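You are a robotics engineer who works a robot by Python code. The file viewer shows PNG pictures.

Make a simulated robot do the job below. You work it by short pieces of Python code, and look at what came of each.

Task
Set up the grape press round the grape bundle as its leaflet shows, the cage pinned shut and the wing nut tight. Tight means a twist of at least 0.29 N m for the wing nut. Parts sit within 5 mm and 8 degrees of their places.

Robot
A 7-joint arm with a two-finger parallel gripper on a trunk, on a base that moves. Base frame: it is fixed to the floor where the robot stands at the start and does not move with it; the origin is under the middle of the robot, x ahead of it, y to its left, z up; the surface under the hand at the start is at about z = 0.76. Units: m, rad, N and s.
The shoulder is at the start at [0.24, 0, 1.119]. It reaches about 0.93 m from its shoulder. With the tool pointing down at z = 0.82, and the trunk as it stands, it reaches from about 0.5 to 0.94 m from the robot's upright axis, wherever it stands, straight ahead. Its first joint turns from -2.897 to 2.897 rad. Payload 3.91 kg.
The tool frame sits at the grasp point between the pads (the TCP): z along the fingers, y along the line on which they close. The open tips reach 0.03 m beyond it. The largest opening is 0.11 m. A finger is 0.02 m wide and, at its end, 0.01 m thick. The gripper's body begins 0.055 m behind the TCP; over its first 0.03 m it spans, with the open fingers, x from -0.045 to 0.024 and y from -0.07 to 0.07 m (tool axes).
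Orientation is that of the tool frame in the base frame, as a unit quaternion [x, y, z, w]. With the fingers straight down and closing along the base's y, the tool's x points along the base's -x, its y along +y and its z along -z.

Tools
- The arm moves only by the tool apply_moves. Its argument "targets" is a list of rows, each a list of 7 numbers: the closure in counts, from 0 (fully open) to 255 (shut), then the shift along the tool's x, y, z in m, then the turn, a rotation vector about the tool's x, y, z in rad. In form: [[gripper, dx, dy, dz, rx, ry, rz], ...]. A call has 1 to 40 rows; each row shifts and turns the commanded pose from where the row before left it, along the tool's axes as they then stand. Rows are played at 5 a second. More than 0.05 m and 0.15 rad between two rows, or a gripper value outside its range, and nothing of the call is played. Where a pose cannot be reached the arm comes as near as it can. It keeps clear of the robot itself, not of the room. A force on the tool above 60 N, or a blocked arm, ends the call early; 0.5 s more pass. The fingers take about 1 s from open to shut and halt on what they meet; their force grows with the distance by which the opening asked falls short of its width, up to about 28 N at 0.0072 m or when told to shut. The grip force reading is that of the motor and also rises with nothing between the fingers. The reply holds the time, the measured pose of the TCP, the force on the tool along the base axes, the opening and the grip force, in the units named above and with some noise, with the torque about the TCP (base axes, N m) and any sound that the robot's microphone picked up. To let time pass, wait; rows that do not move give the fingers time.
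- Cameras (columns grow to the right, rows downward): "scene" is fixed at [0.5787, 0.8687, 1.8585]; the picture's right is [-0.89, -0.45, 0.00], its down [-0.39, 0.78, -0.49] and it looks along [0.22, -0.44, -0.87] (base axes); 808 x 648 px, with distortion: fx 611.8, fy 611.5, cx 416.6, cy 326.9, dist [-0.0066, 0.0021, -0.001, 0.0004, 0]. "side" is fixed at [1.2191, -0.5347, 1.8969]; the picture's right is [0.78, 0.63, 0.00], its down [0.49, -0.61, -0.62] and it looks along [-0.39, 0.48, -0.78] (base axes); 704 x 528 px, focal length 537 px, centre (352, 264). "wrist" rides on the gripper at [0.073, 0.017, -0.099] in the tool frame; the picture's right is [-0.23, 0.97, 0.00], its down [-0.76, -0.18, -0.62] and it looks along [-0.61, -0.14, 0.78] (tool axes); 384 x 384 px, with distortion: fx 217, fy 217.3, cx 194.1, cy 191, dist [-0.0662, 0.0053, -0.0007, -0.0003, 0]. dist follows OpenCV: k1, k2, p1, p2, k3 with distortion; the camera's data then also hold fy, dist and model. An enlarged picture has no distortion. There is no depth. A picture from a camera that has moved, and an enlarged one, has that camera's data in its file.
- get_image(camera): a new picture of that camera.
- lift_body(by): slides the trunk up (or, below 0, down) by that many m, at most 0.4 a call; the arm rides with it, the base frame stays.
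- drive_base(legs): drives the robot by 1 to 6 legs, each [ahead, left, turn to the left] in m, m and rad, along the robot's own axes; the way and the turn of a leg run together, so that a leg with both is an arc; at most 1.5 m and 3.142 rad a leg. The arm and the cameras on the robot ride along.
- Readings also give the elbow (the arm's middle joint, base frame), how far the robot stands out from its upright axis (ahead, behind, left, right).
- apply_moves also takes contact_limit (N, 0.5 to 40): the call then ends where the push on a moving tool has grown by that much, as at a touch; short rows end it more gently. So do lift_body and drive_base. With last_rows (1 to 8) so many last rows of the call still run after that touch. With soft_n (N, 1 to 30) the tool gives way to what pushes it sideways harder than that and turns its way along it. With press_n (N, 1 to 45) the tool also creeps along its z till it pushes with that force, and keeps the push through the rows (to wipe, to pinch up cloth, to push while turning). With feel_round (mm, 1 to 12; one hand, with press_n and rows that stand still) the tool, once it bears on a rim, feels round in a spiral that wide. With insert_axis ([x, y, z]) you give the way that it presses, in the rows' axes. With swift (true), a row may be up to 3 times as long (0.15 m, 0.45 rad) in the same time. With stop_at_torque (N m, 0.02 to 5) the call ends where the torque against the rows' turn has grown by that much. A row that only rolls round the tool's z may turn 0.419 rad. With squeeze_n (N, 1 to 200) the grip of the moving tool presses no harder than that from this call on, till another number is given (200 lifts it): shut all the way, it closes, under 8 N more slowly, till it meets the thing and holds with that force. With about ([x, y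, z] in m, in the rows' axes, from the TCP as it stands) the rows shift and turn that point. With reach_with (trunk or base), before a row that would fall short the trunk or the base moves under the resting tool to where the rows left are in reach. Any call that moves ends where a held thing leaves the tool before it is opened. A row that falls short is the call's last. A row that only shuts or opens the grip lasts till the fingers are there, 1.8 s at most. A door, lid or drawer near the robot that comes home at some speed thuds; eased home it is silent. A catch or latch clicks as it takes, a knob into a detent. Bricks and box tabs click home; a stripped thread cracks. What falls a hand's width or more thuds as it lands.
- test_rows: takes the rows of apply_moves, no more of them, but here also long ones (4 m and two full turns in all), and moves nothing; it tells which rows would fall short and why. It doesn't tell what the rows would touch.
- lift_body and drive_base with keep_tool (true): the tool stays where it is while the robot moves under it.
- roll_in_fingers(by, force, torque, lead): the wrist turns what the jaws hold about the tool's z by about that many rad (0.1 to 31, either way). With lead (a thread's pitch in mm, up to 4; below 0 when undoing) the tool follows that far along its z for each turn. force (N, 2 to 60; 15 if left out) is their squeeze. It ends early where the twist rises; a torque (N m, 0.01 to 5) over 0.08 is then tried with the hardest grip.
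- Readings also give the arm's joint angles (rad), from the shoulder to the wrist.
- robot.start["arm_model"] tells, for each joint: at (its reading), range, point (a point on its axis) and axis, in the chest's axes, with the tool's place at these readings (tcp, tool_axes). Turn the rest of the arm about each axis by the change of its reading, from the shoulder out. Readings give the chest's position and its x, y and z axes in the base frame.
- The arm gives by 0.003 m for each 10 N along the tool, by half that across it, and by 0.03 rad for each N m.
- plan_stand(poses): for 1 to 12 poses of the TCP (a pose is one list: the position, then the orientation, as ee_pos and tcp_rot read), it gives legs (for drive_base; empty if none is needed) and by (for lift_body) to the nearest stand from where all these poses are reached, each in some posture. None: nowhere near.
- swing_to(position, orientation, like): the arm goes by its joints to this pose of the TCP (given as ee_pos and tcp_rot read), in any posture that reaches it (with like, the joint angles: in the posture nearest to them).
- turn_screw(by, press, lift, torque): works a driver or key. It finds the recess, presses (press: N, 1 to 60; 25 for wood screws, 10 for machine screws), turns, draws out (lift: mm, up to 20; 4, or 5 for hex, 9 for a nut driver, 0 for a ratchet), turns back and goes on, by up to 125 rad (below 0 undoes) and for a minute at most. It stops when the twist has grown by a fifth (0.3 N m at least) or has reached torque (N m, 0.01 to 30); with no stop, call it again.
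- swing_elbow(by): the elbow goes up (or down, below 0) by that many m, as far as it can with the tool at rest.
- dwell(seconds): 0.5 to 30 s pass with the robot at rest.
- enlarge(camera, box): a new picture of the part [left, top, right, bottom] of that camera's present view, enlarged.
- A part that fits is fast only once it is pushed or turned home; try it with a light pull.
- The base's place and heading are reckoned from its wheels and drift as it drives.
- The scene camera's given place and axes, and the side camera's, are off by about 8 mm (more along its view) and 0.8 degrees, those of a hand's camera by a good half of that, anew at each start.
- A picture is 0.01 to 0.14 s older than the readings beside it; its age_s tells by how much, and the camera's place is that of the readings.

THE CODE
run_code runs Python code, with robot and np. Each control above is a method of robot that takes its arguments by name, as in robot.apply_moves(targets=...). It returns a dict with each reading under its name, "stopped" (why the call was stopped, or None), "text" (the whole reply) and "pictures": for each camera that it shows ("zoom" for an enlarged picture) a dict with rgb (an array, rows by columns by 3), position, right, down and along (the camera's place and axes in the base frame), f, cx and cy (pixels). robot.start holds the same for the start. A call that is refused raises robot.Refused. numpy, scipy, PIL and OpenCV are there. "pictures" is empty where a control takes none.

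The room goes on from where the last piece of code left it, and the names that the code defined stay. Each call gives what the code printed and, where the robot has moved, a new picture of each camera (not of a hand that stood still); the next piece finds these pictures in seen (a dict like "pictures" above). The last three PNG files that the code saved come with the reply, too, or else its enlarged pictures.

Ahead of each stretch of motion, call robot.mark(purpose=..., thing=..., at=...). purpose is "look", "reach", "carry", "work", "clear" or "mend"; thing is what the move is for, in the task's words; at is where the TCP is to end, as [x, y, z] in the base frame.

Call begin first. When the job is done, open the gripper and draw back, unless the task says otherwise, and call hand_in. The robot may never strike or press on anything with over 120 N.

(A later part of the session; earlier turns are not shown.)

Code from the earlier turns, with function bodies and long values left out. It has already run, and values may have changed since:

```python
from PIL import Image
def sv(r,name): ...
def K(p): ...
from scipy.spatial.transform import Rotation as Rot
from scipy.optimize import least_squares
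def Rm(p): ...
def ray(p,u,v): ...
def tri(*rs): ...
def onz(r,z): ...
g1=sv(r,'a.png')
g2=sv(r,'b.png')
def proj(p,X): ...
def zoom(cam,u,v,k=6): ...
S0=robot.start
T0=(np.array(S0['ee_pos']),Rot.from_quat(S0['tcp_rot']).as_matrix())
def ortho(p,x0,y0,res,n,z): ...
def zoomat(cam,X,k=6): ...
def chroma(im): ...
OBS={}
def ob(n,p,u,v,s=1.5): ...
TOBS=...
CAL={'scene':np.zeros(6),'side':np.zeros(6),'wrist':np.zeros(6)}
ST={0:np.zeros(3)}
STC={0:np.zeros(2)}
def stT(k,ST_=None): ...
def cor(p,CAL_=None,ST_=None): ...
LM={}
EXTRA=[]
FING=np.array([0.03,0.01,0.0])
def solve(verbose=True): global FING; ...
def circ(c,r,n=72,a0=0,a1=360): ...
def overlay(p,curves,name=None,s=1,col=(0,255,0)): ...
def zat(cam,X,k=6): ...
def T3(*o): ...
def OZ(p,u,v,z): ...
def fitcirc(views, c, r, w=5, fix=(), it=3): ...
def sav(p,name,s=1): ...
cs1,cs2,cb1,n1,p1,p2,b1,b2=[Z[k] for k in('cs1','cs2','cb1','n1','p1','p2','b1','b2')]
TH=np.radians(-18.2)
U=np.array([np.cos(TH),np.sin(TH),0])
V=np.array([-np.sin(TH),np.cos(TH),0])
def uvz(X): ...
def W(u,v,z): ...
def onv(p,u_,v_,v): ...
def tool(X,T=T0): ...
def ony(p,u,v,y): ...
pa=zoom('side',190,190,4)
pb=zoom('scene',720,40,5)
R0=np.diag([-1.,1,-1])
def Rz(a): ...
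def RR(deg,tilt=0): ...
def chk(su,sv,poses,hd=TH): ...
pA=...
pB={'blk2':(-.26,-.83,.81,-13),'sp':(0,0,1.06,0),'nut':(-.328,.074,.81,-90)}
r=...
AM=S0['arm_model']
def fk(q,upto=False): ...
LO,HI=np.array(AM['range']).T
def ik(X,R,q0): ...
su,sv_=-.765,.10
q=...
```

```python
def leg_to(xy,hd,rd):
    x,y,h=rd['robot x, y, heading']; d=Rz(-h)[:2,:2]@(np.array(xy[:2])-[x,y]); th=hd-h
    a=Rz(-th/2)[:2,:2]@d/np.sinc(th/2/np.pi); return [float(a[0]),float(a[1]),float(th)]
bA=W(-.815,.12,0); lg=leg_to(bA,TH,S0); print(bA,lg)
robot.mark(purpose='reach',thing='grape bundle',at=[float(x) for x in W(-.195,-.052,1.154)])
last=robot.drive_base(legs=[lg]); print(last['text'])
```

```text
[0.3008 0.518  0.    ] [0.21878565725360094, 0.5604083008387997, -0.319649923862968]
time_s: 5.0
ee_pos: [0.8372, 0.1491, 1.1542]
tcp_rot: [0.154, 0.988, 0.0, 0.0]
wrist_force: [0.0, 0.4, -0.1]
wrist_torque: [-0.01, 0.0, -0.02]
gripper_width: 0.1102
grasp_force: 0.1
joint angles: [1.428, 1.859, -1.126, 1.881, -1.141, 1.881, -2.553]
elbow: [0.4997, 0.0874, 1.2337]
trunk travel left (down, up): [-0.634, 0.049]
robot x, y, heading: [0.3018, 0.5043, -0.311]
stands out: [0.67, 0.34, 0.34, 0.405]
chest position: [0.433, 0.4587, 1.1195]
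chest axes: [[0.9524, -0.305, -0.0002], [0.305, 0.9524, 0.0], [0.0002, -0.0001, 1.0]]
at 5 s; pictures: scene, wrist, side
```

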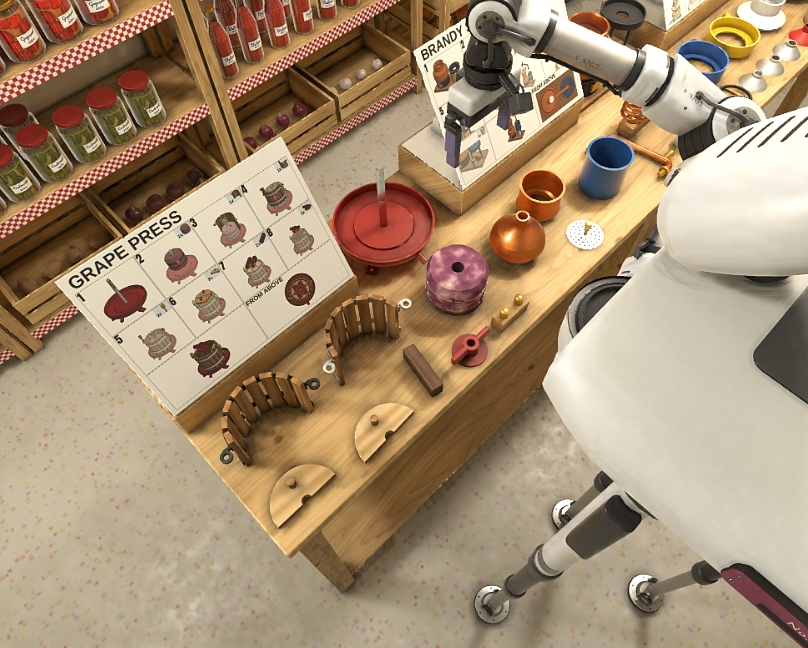

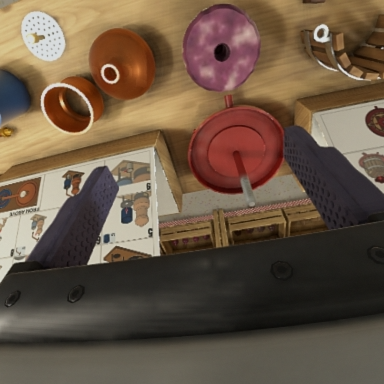

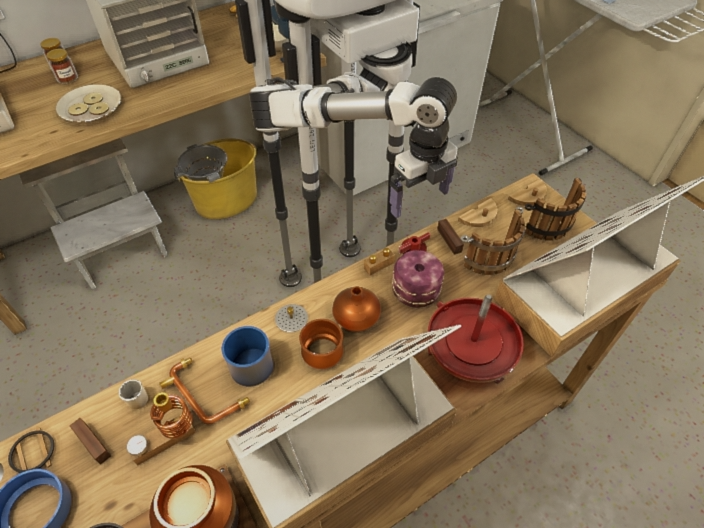

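```python
STAND=1; ST[1]=np.zeros(3); STC[1]=np.array(last['ee_pos'][:2])
_zoom=zoom
def zoom(cam,u,v,k=6):
    p=_zoom(cam,u,v,k); p['stand']=STAND; return p
def rawpose(r): return np.array(r['ee_pos']),Rot.from_quat(r['tcp_rot']).as_matrix(),STAND
def wpose(r):
    p,R,k=rawpose(r); A,t=stT(k); return A@p+t,A@R
def wnow():
    p=robot.get_image(camera='wrist')['pictures']['wrist']; p['cam']='wrist'; p['stand']=STAND; return p
def zat(cam,X,k=6):
    u,v=proj(cor(wnow() if cam=='wrist' else S0['pictures'][cam]),X)[0]; return zoom(cam,u,v,k)
def tipcurves(r,h=None):
    p,R=wpose(r); h=(r['gripper_width']/2 if h is None else h)+FING[2]; out=[]
    for s in(1,-1):
        c=np.array([[.01,s*h,FING[0]],[-.01,s*h,FING[0]],[-.01,s*(h+.01),FING[0]],[.01,s*(h+.01),FING[0]],[.01,s*h,FING[0]]]); out.append(c@R.T+p)
    return out
T1=rawpose(last)
ga=zat('scene',T1[0]); gb=zat('side',T1[0])
overlay(ga,tipcurves(last),'a.png'); overlay(gb,tipcurves(last),'b.png')
wa=zoom('wrist',235,115,2); wb=zoom('wrist',96,96,2)
Image.fromarray(np.hstack([wb['rgb'],wa['rgb']])).resize((1536,768),Image.BICUBIC).save('c.png')
for c in tipcurves(last): print(proj(cor(ga),c[:4]).round(0).tolist(),proj(cor(gb),c[:4]).round(0).tolist())
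```

```text
[[283.0, 521.0], [228.0, 482.0], [203.0, 502.0], [257.0, 541.0]] [[456.0, 238.0], [492.0, 272.0], [515.0, 261.0], [478.0, 227.0]]
[[557.0, 310.0], [503.0, 274.0], [526.0, 256.0], [581.0, 292.0]] [[193.0, 366.0], [229.0, 402.0], [205.0, 414.0], [169.0, 377.0]]
at 5 s; pictures: a.png, b.png, c.png
```

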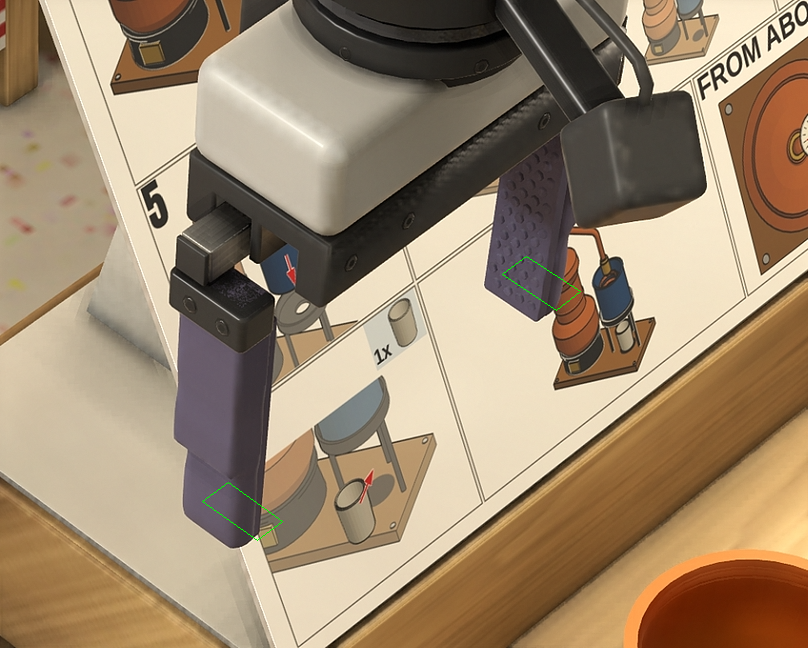

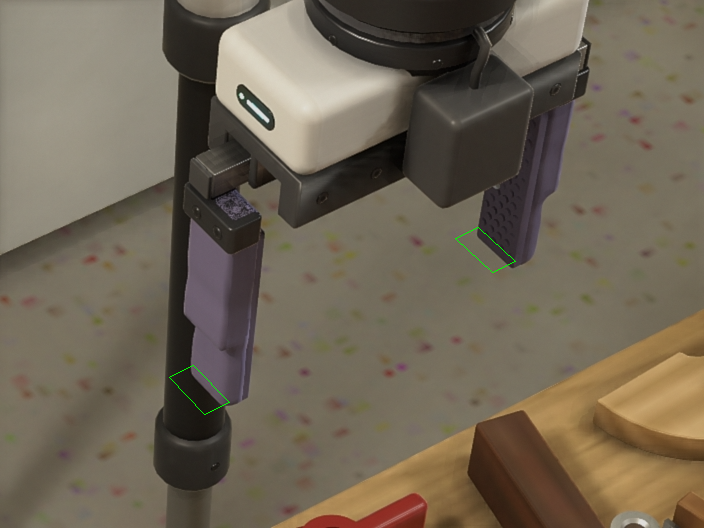

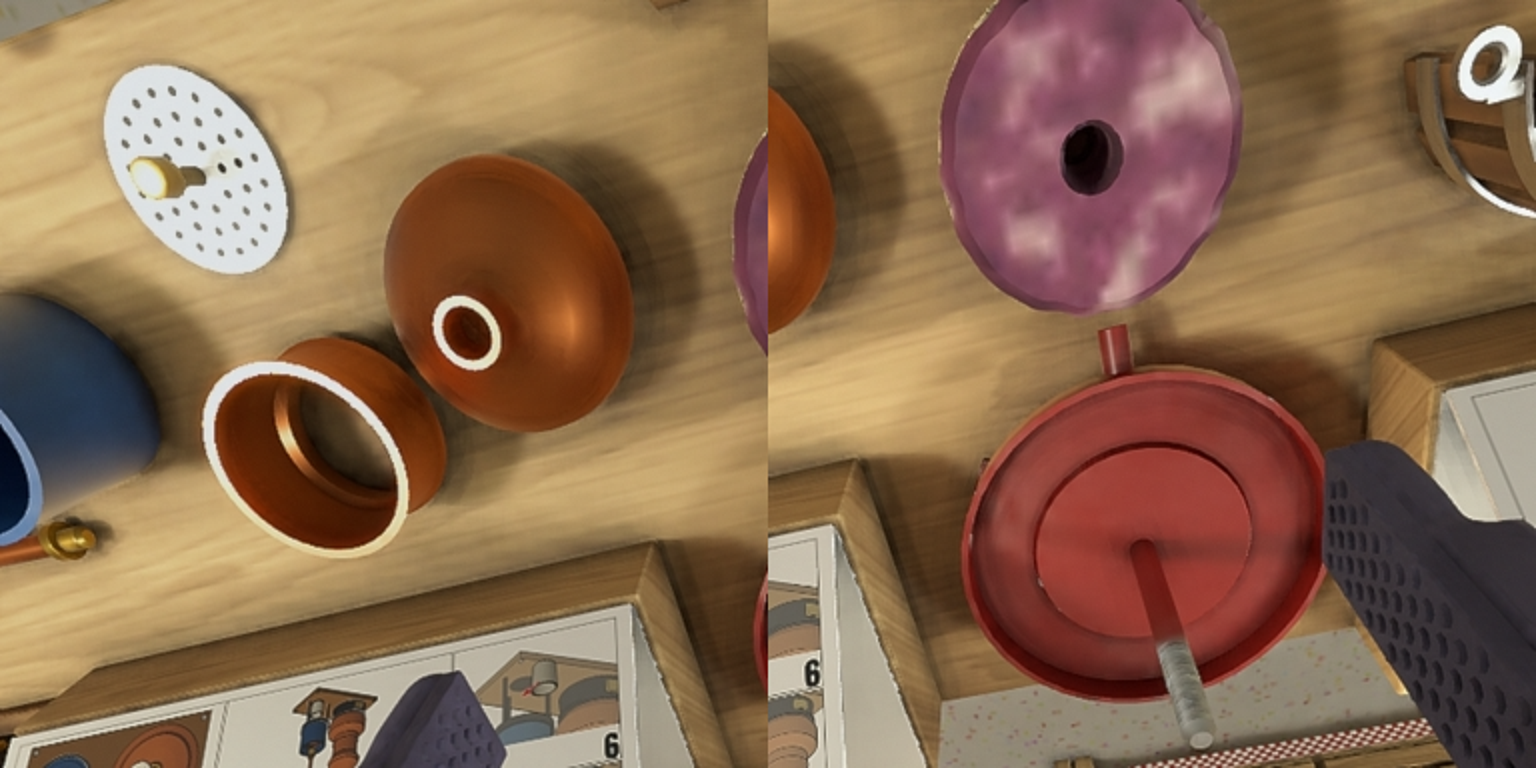

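```python
FING=np.r_[FING,0.06,0.038,0.0225,-0.066]
def solve(verbose=True):
    global FING
    names=[n for n in OBS if len(OBS[n])>=2]
    X0=[LM[n] if n in LM else tri(*[ray(cor(p),u,v) for p,u,v,s in OBS[n]])[0] for n in names]
    sk=[k for k in ST if k!=0]; nf=18+len(FING)
    x0=np.r_[CAL['scene'],CAL['side'],CAL['wrist'],FING,np.ravel([ST[k] for k in sk]),np.ravel(X0)]
    def unpack(x):
        C={'scene':x[:6],'side':x[6:12],'wrist':x[12:18]}; S={0:np.zeros(3)}
        for i,k in enumerate(sk): S[k]=x[nf+3*i:nf+3+3*i]
        return C,x[18:nf],S,dict(zip(names,x[nf+3*len(sk):].reshape(-1,3)))
    def f(x,lab=False):
        C,F,S,L=unpack(x); r=[];lb=[]; cache={}
        def cp(p):
            if id(p) not in cache: cache[id(p)]=cor(p,C,S)
            return cache[id(p)]
        for n in names:
            for p,u,v,s in OBS[n]:
                s2=np.hypot(s,p['f']*0.0015) if p['cam']=='wrist' else s
                r+=list((proj(cp(p),L[n])[0]-[u,v])/s2); lb+=[n+':'+p['cam']]*2
            if n.startswith('floor'): r.append(L[n][2]/0.001); lb.append(n+'z')
        for p,u,v,s,(sx,sy),h,T in TOBS:
            x_=np.array([sx*F[5],sy*F[3 if h=='a' else 4],F[6]]) if isinstance(h,str) else np.array([sx*F[1],sy*(h+F[2]),F[0]])
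            X=T[0]+T[1]@x_; A,t=stT(T[2] if len(T)>2 else 0,S)
            r+=list((proj(cp(p),A@X+t)[0]-[u,v])/s); lb+=['tip:'+p['cam']+str(h)]*2
        for c in C:
            sg=np.array([.006,.006,.010,.009,.009,.009])*(0.55 if c=='wrist' else 1)
            r+=list(C[c]/sg); lb+=['prior'+c]*6
        r+=list((F[:3]-[.03,.01,0])/[.004,.001,.0005]); lb+=['F']*3
        for k in sk: r+=list(S[k]/[.03,.03,.04]); lb+=['st']*3
        for e in EXTRA:
            v=list(np.atleast_1d(e(L))); r+=v; lb+=['extra']*len(v)
        return (np.array(r),lb) if lab else np.array(r)
    s=least_squares(f,x0,x_scale=0.01,loss='soft_l1',f_scale=2,max_nfev=25)
    C,FING,S,L=unpack(s.x); CAL.update(C); ST.update(S); LM.update(L)
    r,lb=f(s.x,True)
    if verbose:
        print('rms',np.sqrt((r**2).mean()),[(l,round(float(v),1)) for l,v in zip(lb,r) if abs(v)>2]); print(CAL,ST,FING)
        cov=np.linalg.inv(s.jac.T@s.jac); print('sd',np.sqrt(np.diag(cov))[12:nf+3*len(sk)])
TOBS+=[(ga,485,285,2.5,(-1,-1),.055,T1),(ga,538,322,2.5,(1,-1),.055,T1),(gb,477,231,2.5,(1,1),.055,T1),(gb,514,268,2.5,(-1,1),.055,T1),(gb,248,399,3,(-1,-1),.055,T1),
 (ga,352,263,2,(1,1),'a',T1),(ga,409,221,2,(1,1),'b',T1),(ga,545,120,2,(1,-1),'b',T1),(gb,322,198,2,(-1,-1),'a',T1),(gb,376,174,2,(-1,-1),'b',T1),(gb,556,89,2,(-1,1),'a',T1),
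 (g1,233,324,2,(-1,-1),'a',T0),(g1,282,288,2,(-1,-1),'b',T0),(g1,443,168,2,(-1,1),'a',T0)]
w0=S0['pictures']['wrist']; w0['cam']='wrist'; w0['stand']=0
TOBS+=[(w0,12.5,298.5,2,(1,-1),'a',T0),(w0,76.5,293.5,2,(1,-1),'b',T0),(w0,282,270.5,2,(1,1),'b',T0),(w0,378.5,255.5,2,(1,1),'a',T0)]
ob('neck',wb,467/2,332/2,.7);ob('ring',wb,306/2,459/2,2);ob('sieve',wb,196/2,169/2,2);ob('sknob',wb,147/2,179/2,1)
ob('bundle hole',wa,(1092-768)/2,157/2,1);ob('eyeS1',wa,(1490-768)/2,64/2,1);ob('spindle top',wa,(1200.5-768)/2,739.5/2,.7);ob('spindle foot',wa,(1142.5-768)/2,549/2,1.5)
OBS['eyeS1'][:2]=[(cs1,662,111.5,1),(cs2,174,241,1)]; OBS['eyeS2']=[(cs1,201.5,496,1),(cs2,503,68.5,1)]
OBS['nut']=[(n1,570,259,1),(b2,333,47,1)]; OBS['bundle hole'][:2]=[(b1,410,261,1),(b2,361.5,211.5,1)]
for n in('pin1','pin2'): OBS.pop(n)
solve()
for n in ('spindle top','spindle foot','spout','bundle hole','nut','eyeS1','eyeS2','knob1','knob2','sieve'): print(n,LM[n])
```

```text
rms 0.3864301503016575 []
{'scene': array([-0.0044, -0.001 ,  0.0091, -0.0043, -0.0075, -0.0118]), 'side': array([ 0.0031,  0.0019, -0.0043,  0.0016, -0.0002, -0.0018]), 'wrist': array([-0.0006, -0.0023,  0.0067, -0.0034,  0.002 , -0.0005])} {0: array([0., 0., 0.]), 1: array([ 0.0031,  0.0064, -0.0026])} [ 0.0262  0.01    0.0009  0.0461  0.0254  0.0237 -0.0677]
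sd [0.0003 0.0017 0.0023 0.0024 0.002  0.0019 0.0026 0.0002 0.0003 0.0003 0.0003 0.0004 0.0027 0.0012 0.0013 0.003 ]
spindle top [1.0363 0.1497 0.9792]
spindle foot [1.0364 0.1498 0.8065]
spout [0.9135 0.1897 0.7952]
bundle hole [0.8334 0.2105 0.8558]
nut [0.7478 0.3224 0.798 ]
eyeS1 [0.8779 0.3442 0.879 ]
eyeS2 [0.9364 0.5233 0.879 ]
knob1 [0.839  0.545  0.7986]
knob2 [0.9102 0.7123 0.7986]
sieve [ 0.6419 -0.0592  0.7645]
at 5 s; pictures: none, as the robot has not moved
```

```python
P3=np.r_[LM['spindle top'][:2],0]; BC=LM['bundle hole'].copy()
def silR(p,u,v,c):
    o,d=ray(cor(p),u,v); d2=d[:2]/np.linalg.norm(d[:2]); w=c[:2]-o[:2]; t=w@d2
    off=d2[0]*w[1]-d2[1]*w[0]; X=o+d*t/np.linalg.norm(d[:2]); return round(float(off),4),round(float(X[2]),3),round(float(np.degrees(np.arctan2((X-c)@V,(X-c)@U))))
for p,u,v in [(b1,222,280),(b1,219,320),(b1,217,370),(b1,228,440),(b1,596,285),(b1,591,340),(b1,581,400),(b1,568,450),(b2,207,215),(b2,203,260),(b2,199,320),(b2,510,235),(b2,503,285),(b2,493,340)]: print(silR(p,u,v,BC))
wc=zat('wrist',BC,4)
overlay(wc,[circ([*BC[:2],.842],.062),circ([*BC[:2],BC[2]],.0555)]+[np.array([BC*[1,1,0]+0.031*U+s*.055*V+[0,0,.842]]) for s in(1,-1)],'a.png',2)
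```

```text
(-0.0617, 0.843, 44)
(-0.0624, 0.819, 44)
(-0.0627, 0.788, 44)
(-0.0583, 0.742, 44)
(0.0615, 0.86, -146)
(0.0631, 0.828, -146)
(0.0634, 0.792, -146)
(0.062, 0.759, -146)
(-0.063, 0.843, -130)
(-0.0628, 0.813, -130)
(-0.0619, 0.77, -130)
(0.0613, 0.861, 42)
(0.0629, 0.828, 42)
(0.0638, 0.79, 41)
at 5 s; pictures: a.png
```

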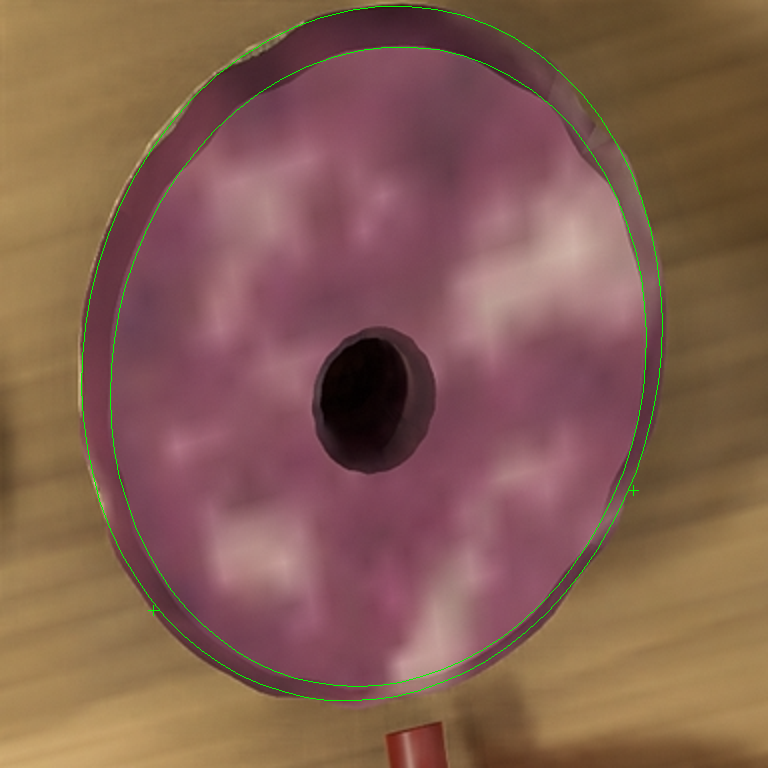

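```python
from scipy.spatial.transform import Slerp
GRIP=0; CMD=None
def cnt(w): return float(np.clip(255*(1-w/0.11),0,255))
def plan(wps,start,g0,vmax=.042,wmax=.135,acc=.35):
    # wps: dicts p,R,g,r (corner radius),v (speed share on the way to it); world frame
    N=[dict(p=start[0],R=start[1],g=g0)]
    for w in wps:
        w=dict(w); w.setdefault('R',N[-1]['R']); w.setdefault('g',N[-1]['g']); w.setdefault('p',N[-1]['p']); w['p']=np.array(w['p'],float); N.append(w)
    # unwrap rotations as rotvec steps so that they can be blended
    def at(i,t):
        a,b=N[i],N[i+1]; rv=Rot.from_matrix(b['R']@a['R'].T).as_rotvec()
        return a['p']+(b['p']-a['p'])*t,Rot.from_rotvec(rv*t).as_matrix()@a['R'],a['g']+(b['g']-a['g'])*t
    def mix(A,B,t): return A[0]+(B[0]-A[0])*t,Rot.from_rotvec(Rot.from_matrix(B[1]@A[1].T).as_rotvec()*t).as_matrix()@A[1],A[2]+(B[2]-A[2])*t
    L=[max(np.linalg.norm(N[i+1]['p']-N[i]['p']),1e-6) for i in range(len(N)-1)]
    D=[];VV=[]; n=len(L)
    for i in range(n):
        t0=0 if i==0 else min(N[i].get('r',.04)/L[i],.5); t1=1 if i==n-1 else 1-min(N[i+1].get('r',.04)/L[i],.5); v=N[i+1].get('v',1)
        for t in np.linspace(t0,t1,30): D.append(at(i,t));VV.append(v)
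        if i<n-1:
            A,B,C=at(i,t1),at(i,1),at(i+1,min(N[i+1].get('r',.04)/L[i+1],.5))
            for t in np.linspace(0,1,22)[1:-1]: D.append(mix(mix(A,B,t),mix(B,C,t),t));VV.append(v+(N[i+2].get('v',1)-v)*t)
    ds=np.array([max(np.linalg.norm(b[0]-a[0])/vmax,np.linalg.norm(Rot.from_matrix(b[1]@a[1].T).as_rotvec())/wmax,1e-7) for a,b in zip(D,D[1:])])
    v=np.array(VV,float); v[0]=v[-1]=0.03
    for i in range(len(ds)): v[i+1]=min(v[i+1],np.sqrt(v[i]**2+2*acc*ds[i]))
    for i in range(len(ds))[::-1]: v[i]=min(v[i],np.sqrt(v[i+1]**2+2*acc*ds[i]))
    T=np.r_[0,np.cumsum(2*ds/(v[1:]+v[:-1]))]; k=max(1,int(np.ceil(T[-1]))); out=[]
    for t in np.linspace(0,T[-1],k+1)[1:]:
        i=min(np.searchsorted(T,t,'right')-1,len(ds)-1); out.append(mix(D[i],D[i+1],min(1,(t-T[i])/(T[i+1]-T[i]))))
    return out
def torows(start,poses):
    p,R=start; rows=[]
    for q,S,g in poses:
        rows.append([float(np.clip(round(g),0,255)),*map(float,R.T@(q-p)),*map(float,Rot.from_matrix(R.T@S).as_rotvec())]); p,R=q,S
    return rows
def yawof(R): x=-R[:,0]; return np.degrees(np.arctan2(x@V,x@U))
def rep(r):
    p,R=wpose(r); F=np.array(r['wrist_force']); Tq=np.array(r['wrist_torque'])
    print('t',r['time_s'],'uvz',uvz(p),'yaw %.2f'%yawof(R),'lean(u,v) %.2f %.2f'%(np.degrees(R[:,2]@U),np.degrees(R[:,2]@V)),'F',np.array([F@U,F@V,F[2]]).round(1),'T',np.array([Tq@U,Tq@V,Tq[2]]).round(3),'w',r['gripper_width'],'gf',r['grasp_force'],'stop',r['stopped'])
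    print('  q',r['joint angles'],'elbow',uvz(r['elbow']).round(2),[l for l in r['text'].split('\n') if not l.startswith(('time_s','ee_pos','tcp_rot','wrist_','gripper_w','grasp_f','joint a','elbow','trunk tr','robot x','stands out','chest ','at '))])
def go(wps,test=False,hold=0,pk={},**kw):
    global last,GRIP
    st=wpose(last); rows=torows(st,plan(wps,st,GRIP,**pk)); rows+=[[rows[-1][0],0,0,0,0,0,0]]*hold
    if test: print(len(rows),robot.test_rows(targets=rows[:40])['text']); return rows
    for i in range(0,len(rows),40):
        last=robot.apply_moves(targets=rows[i:i+40],**kw); GRIP=rows[min(i+39,len(rows)-1)][0]
        if last['stopped']: break
    rep(last); return last
def grip(g,n=1,**kw):
    global last,GRIP
    last=robot.apply_moves(targets=[[g,0,0,0,0,0,0]]*n,**kw); GRIP=g; rep(last); return last
def mark(purpose,thing,X):
    A,t=stT(STAND); robot.mark(purpose=purpose,thing=thing,at=[round(float(x),4) for x in A.T@(np.array(X)-t)])
def Zz(X,z): return np.array([X[0],X[1],z],float)
print(uvz(BC))
pre=Zz(BC+0.044*U,.895)
mark('reach','grape bundle',Zz(BC+0.040*U,.836))
go([dict(p=Zz(pre,.98),R=RR(0)),dict(p=pre)],test=True)
go([dict(p=Zz(pre,.98),R=RR(0)),dict(p=pre)]); print(uvz(pre))
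wc=wnow(); overlay(wc,[circ([*BC[:2],.842],.0625),circ(BC,.0129),circ([*P3[:2],.8195],.11),circ([*P3[:2],.8065],.065)]+tipcurves(last),'a.png',2)
```

```text
[-0.2117 -0.0057  0.8558]
10 every row is in reach
t 7.3 uvz [-0.168  -0.0048  0.8965] yaw -0.14 lean(u,v) -0.11 -0.02 F [ 0.3 -0.5  0.2] T [-0.009 -0.003  0.04 ] w 0.1102 gf 0.1 stop None
  q [1.342, 1.628, -1.656, 2.105, -1.562, 1.468, -2.374] elbow [-0.45 -0.23  1.14] ["joints allow a turn about the tool's z of: [5.411, -0.524]"]
[-0.1677 -0.0057  0.895 ]
at 7 s; pictures: scene, wrist, side, a.png
```

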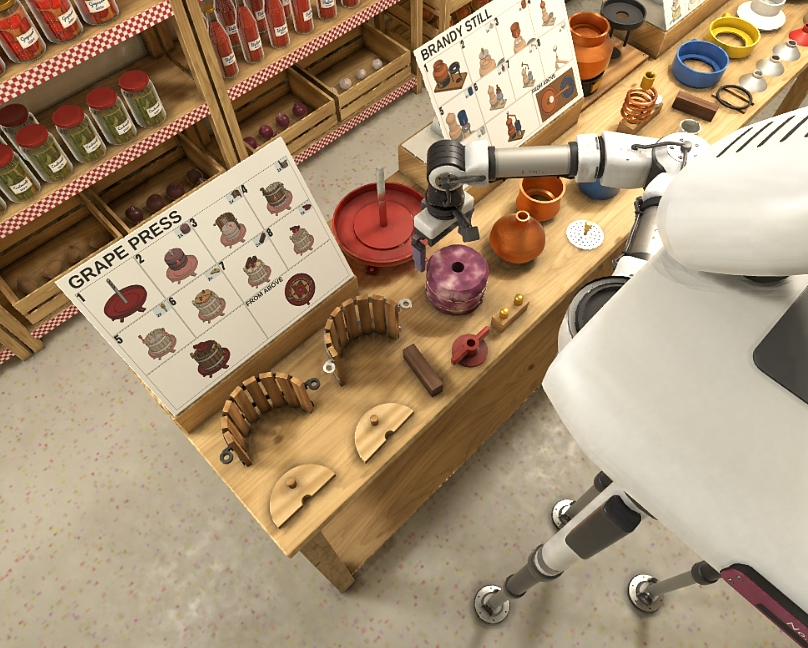

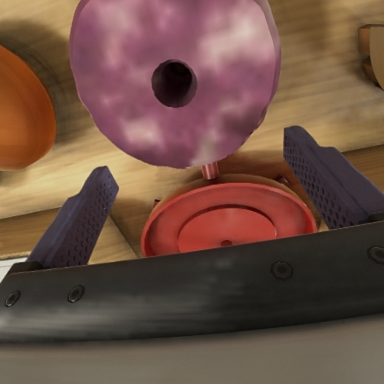

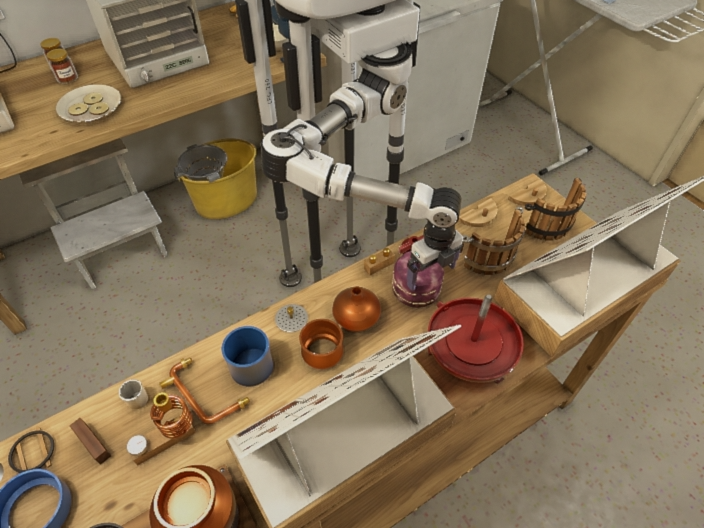

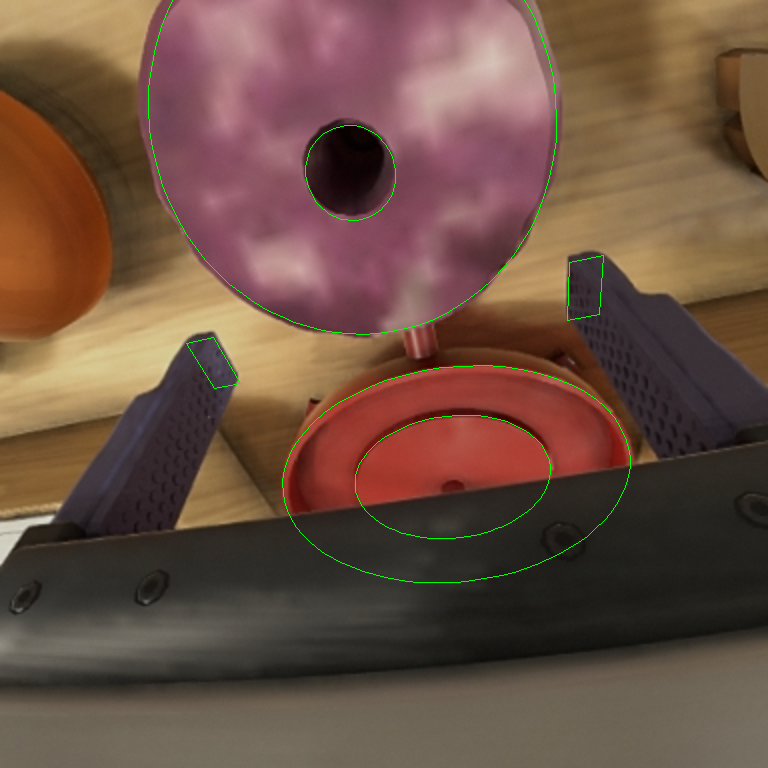

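```python
def addcirc(n,p,r,s=1,w=8,a=(0,360)):
    x,e=fitcirc([(p,*a)],LM[n],r,w=w,fix=(2,)); u,v=proj(cor(p),x[:3])[0]; print(n,'off',(x[:3]-LM[n])*1000,'r',x[3],e); ob(n,p,u,v,s)
wc=zat('wrist',BC,4); addcirc('bundle hole',wc,.0129,w=14)
solve(); P3=np.r_[LM['spindle top'][:2],0]; BC=LM['bundle hole'].copy(); print(uvz(BC),P3)
G=Zz(BC+0.0395*U,.835)
go([dict(p=Zz(BC+0.044*U,.845),R=RR(0),r=.006),dict(p=G,v=.3)],contact_limit=8)
```

```text
bundle hole off [-1.5575  0.3281  0.    ] r 0.013045280849622408 0.49
rms 0.4120424667934978 []
{'scene': array([-0.0058, -0.0029,  0.0086, -0.0068, -0.0056, -0.0136]), 'side': array([ 0.0053,  0.0036, -0.0046,  0.0033, -0.0023, -0.0015]), 'wrist': array([-0.0006, -0.0019,  0.0071,  0.0002,  0.0017, -0.0016])} {0: array([0., 0., 0.]), 1: array([ 0.0032,  0.0065, -0.0031])} [ 0.0262  0.0099  0.0008  0.046   0.0253  0.0235 -0.0676]
sd [0.0003 0.0016 0.0022 0.0016 0.0018 0.0018 0.0025 0.0002 0.0003 0.0003 0.0003 0.0004 0.0027 0.0012 0.0012 0.003 ]
[-0.2122 -0.006   0.8554] [1.0357 0.1502 0.    ]
t 10.2 uvz [-0.1719 -0.006   0.8323] yaw 0.42 lean(u,v) 0.00 0.00 F [ 0.1 -0.4  0. ] T [-0.019 -0.038  0.01 ] w 0.1102 gf 0.1 stop None
  q [1.34, 1.559, -1.791, 2.094, -1.691, 1.388, -2.375] elbow [-0.45 -0.24  1.11] ["joints allow a turn about the tool's z of: [5.585, -0.524]"]
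at 10 s; pictures: scene, wrist, side, 144_zoom.png
```

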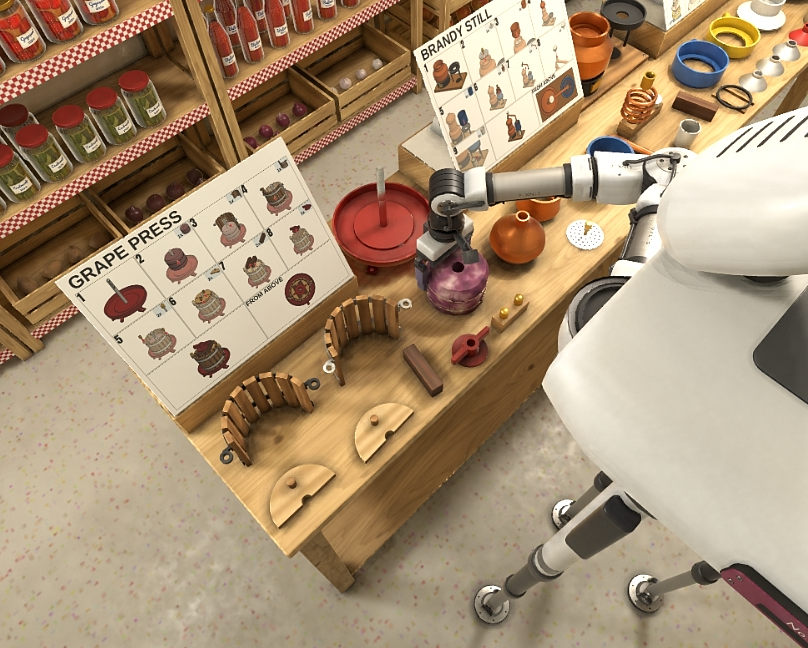

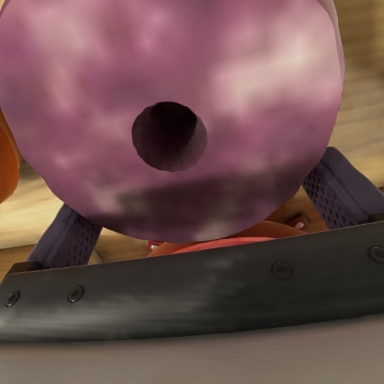

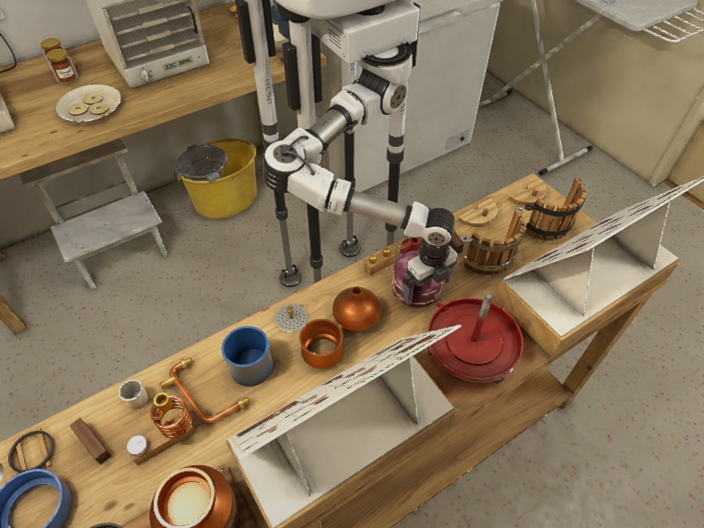

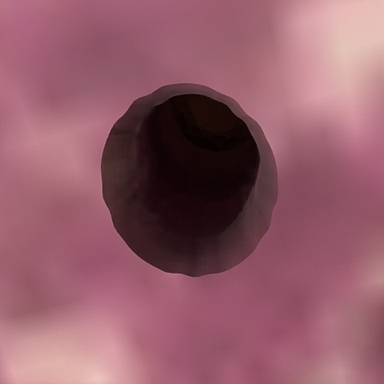

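```python
pa=zat('scene',BC); pb=zat('side',BC); wc=zat('wrist',BC,3)
x,e=fitcirc([(pa,0,360)],BC,.0129,fix=(2,)); print((x[:3]-BC)*1000,x[3],e)
x,e=fitcirc([(wc,0,360)],BC,.0129,w=16,fix=(2,)); print((x[:3]-BC)*1000,x[3],e)
overlay(pa,tipcurves(last),'a.png'); overlay(pb,tipcurves(last),'b.png')
```

```text
[0.0735 0.0142 0.    ] 0.012867740730412145 0.25
[0.8335 0.2319 0.    ] 0.012974470267766759 0.52
at 10 s; pictures: a.png, b.png
```

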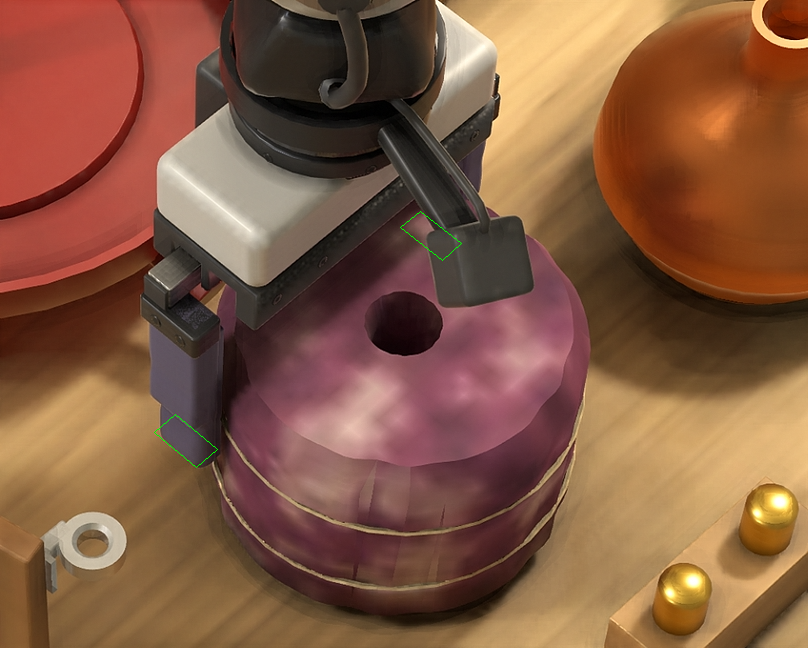

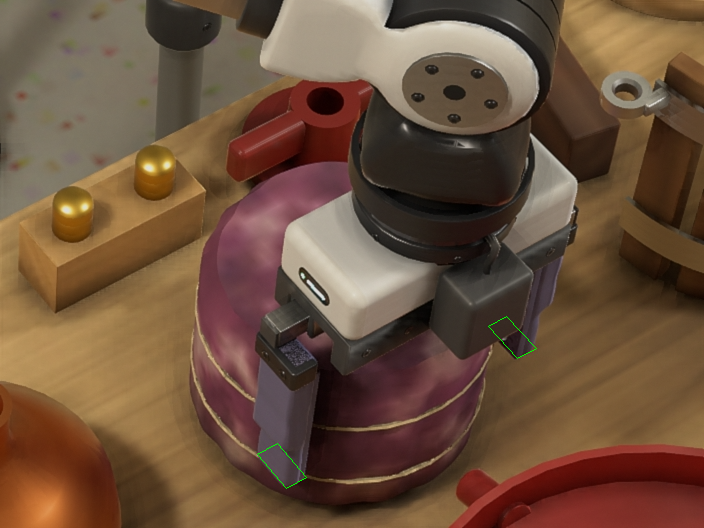

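```python
def toreck(p,R): A,t=stT(STAND); return A.T@(p-t),A.T@R
def toworld(p,R): A,t=stT(STAND); return A@p+t,A@R
CMD=toreck(W(-.1722,-.0065,.833),RR(0.3))
def cur(): return toworld(*CMD) if CMD is not None else wpose(last)
def go(wps,test=False,hold=0,pk={},**kw):
    global last,GRIP,CMD
    st=cur(); ps=plan(wps,st,GRIP,**pk); rows=torows(st,ps); rows+=[[rows[-1][0],0,0,0,0,0,0]]*hold
    if test: print(len(rows),robot.test_rows(targets=rows[:40])['text']); return rows
    for i in range(0,len(rows),40):
        last=robot.apply_moves(targets=rows[i:i+40],**kw); GRIP=rows[min(i+39,len(rows)-1)][0]
        if last['stopped']: break
    CMD=None if (last['stopped'] or 'press_n' in kw or 'soft_n' in kw) else toreck(ps[-1][0],ps[-1][1])
    rep(last); print('  err mm',((uvz(wpose(last)[0])-uvz(ps[-1][0]))*1000).round(1)); return last
go([dict(p=Zz(BC+0.0365*U,.835),R=RR(0),v=.05)],contact_limit=1.5)
def holepos():
    pa=zat('scene',BC); x,e=fitcirc([(pa,0,360)],BC,.0129,w=9,fix=(2,)); print('hole moved',(uvz(x[:3])-uvz(BC))*1000,x[3],e); sav(pa,'a.png')
holepos()
```

```text
t 11.1 uvz [-0.1745 -0.0064  0.8344] yaw -0.28 lean(u,v) -0.02 0.11 F [ 0.7 -1.  -0.8] T [ 0.009  0.003 -0.01 ] w 0.1102 gf 0.2 stop None
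  q [1.344, 1.564, -1.785, 2.103, -1.686, 1.389, -2.363] elbow [-0.45 -0.24  1.11] ["joints allow a turn about the tool's z of: [5.585, -0.524]"]
  err mm [ 1.2 -0.4 -0.6]
hole moved [0.0468 0.0412 0.    ] 0.01285999766406091 0.25
at 11 s; pictures: scene, wrist, side, a.png
```

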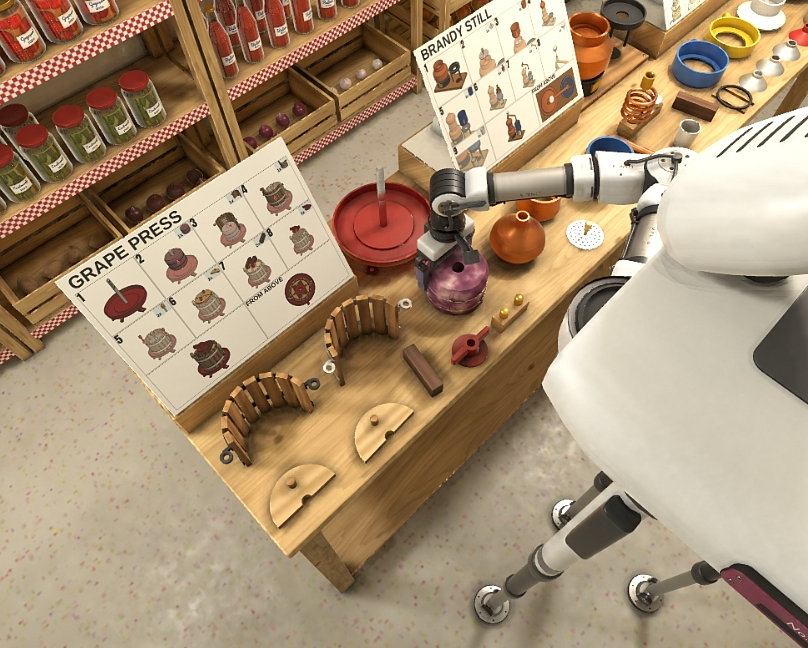

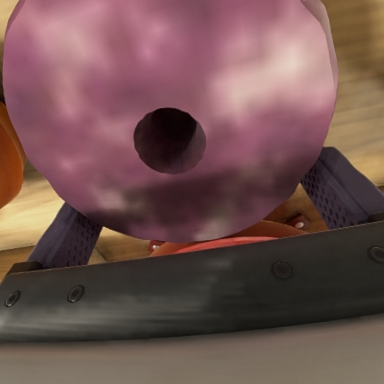

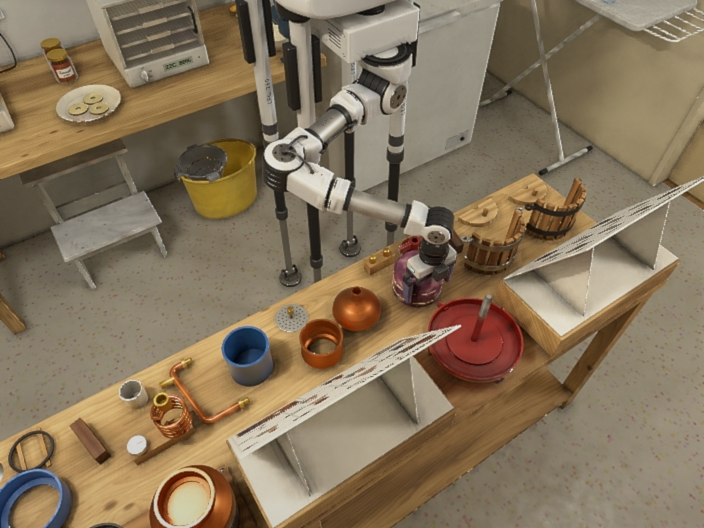

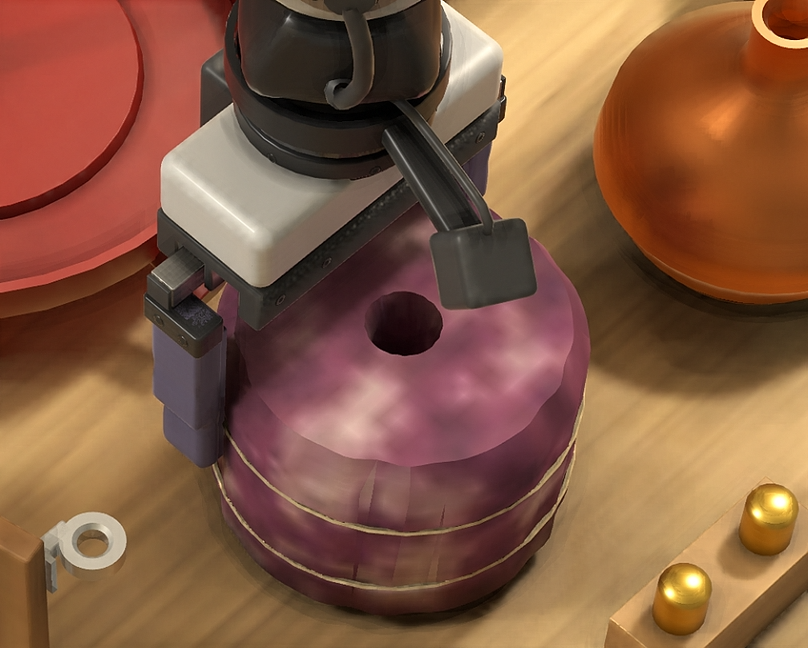

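```python
grip(255); holepos()
last=robot.dwell(seconds=1.0); rep(last); holepos()
```

```text
t 12.2 uvz [-0.1741 -0.0065  0.8346] yaw -0.28 lean(u,v) -0.02 0.11 F [2.2 0.4 0. ] T [-0.197 -0.107  0.02 ] w 0.1074 gf 27.8 stop None
  q [1.346, 1.562, -1.784, 2.101, -1.686, 1.389, -2.365] elbow [-0.45 -0.24  1.11] ['mean force: [0.16, 0.16, 0.05]', "joints allow a turn about the tool's z of: [5.585, -0.524]"]
hole moved [ 0.2087 -0.1911  0.    ] 0.012859289433311376 0.23
t 13.2 uvz [-0.1739 -0.0066  0.8345] yaw -0.28 lean(u,v) -0.02 0.11 F [ 0.7 -1.5 -0.9] T [ 0.097 -0.326 -0.07 ] w 0.1074 gf 27.6 stop None
  q [1.344, 1.564, -1.784, 2.101, -1.686, 1.389, -2.365] elbow [-0.45 -0.24  1.11] ['mean force: [1.17, -0.7, 1.02]']
hole moved [ 0.5048 -0.416   0.    ] 0.0128601933395411 0.25
at 13 s; pictures: scene, wrist, side, a.png
```

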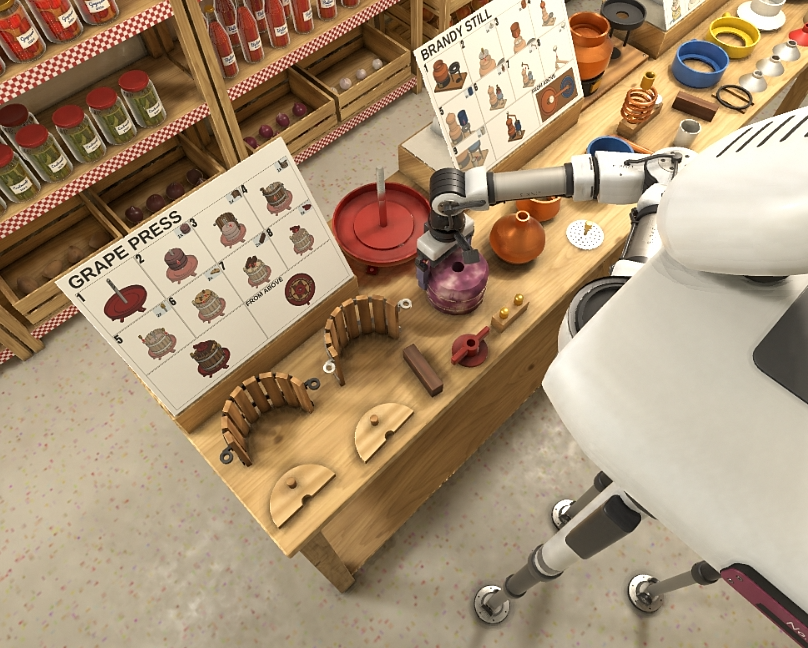

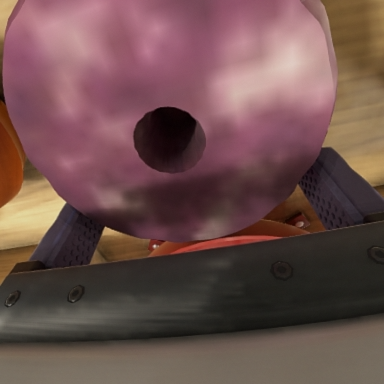

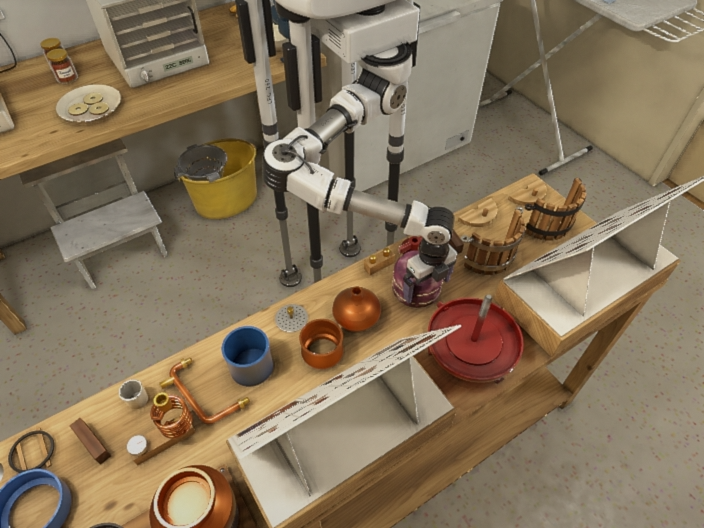

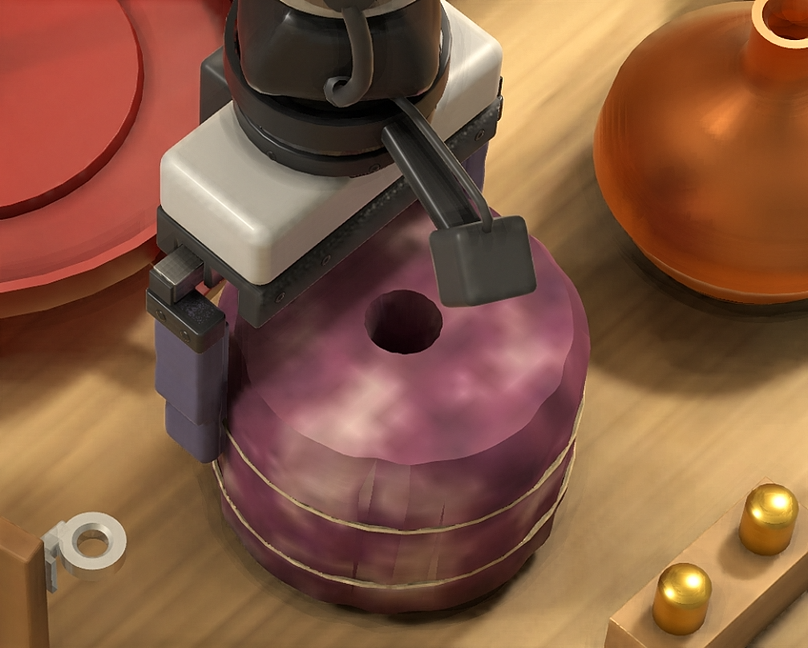

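```python
def inhand(r0,guess,w=14,k=3,fix=(),z=None):
    p,R=wpose(last); X=p+R@guess; wc=zat('wrist',X,k); pa=zat('scene',X)
    x,e=fitcirc([(wc,0,360)],X,r0,w=w,fix=(3,)); print('wrist-only',R.T@(x[:3]-p),e)
    return wc,pa
p,R=wpose(last); HB=R.T@(BC-p); print(HB); wc0,pa0=inhand(.013,HB)
mark('carry','grape bundle',W(.038,0,.88))
go([dict(p=cur()[0]+[0,0,.018],v=.4)],hold=3)
wc1,pa1=inhand(.013,HB)
Image.fromarray(np.hstack([wc0['rgb'],wc1['rgb']])).save('a.png'); sav(pa1,'b.png')
```

```text
[ 0.0383  0.0005 -0.0209]
wrist-only [ 0.0374  0.0004 -0.0212] 0.49
t 14.4 uvz [-0.1744 -0.0065  0.8532] yaw -0.17 lean(u,v) 0.10 0.13 F [ 0.1  0.7 -8.4] T [ 0.027 -0.307  0.   ] w 0.1074 gf 28.1 stop None
  q [1.356, 1.588, -1.747, 2.121, -1.649, 1.405, -2.365] elbow [-0.45 -0.24  1.12] ['mean force: [-0.17, 0.02, -7.71]', "joints allow a turn about the tool's z of: [5.411, -0.524]"]
  err mm [ 1.3 -0.5  0.2]
wrist-only [ 0.0392 -0.0006 -0.0206] 0.5
at 14 s; pictures: scene, wrist, side, a.png, b.png
```

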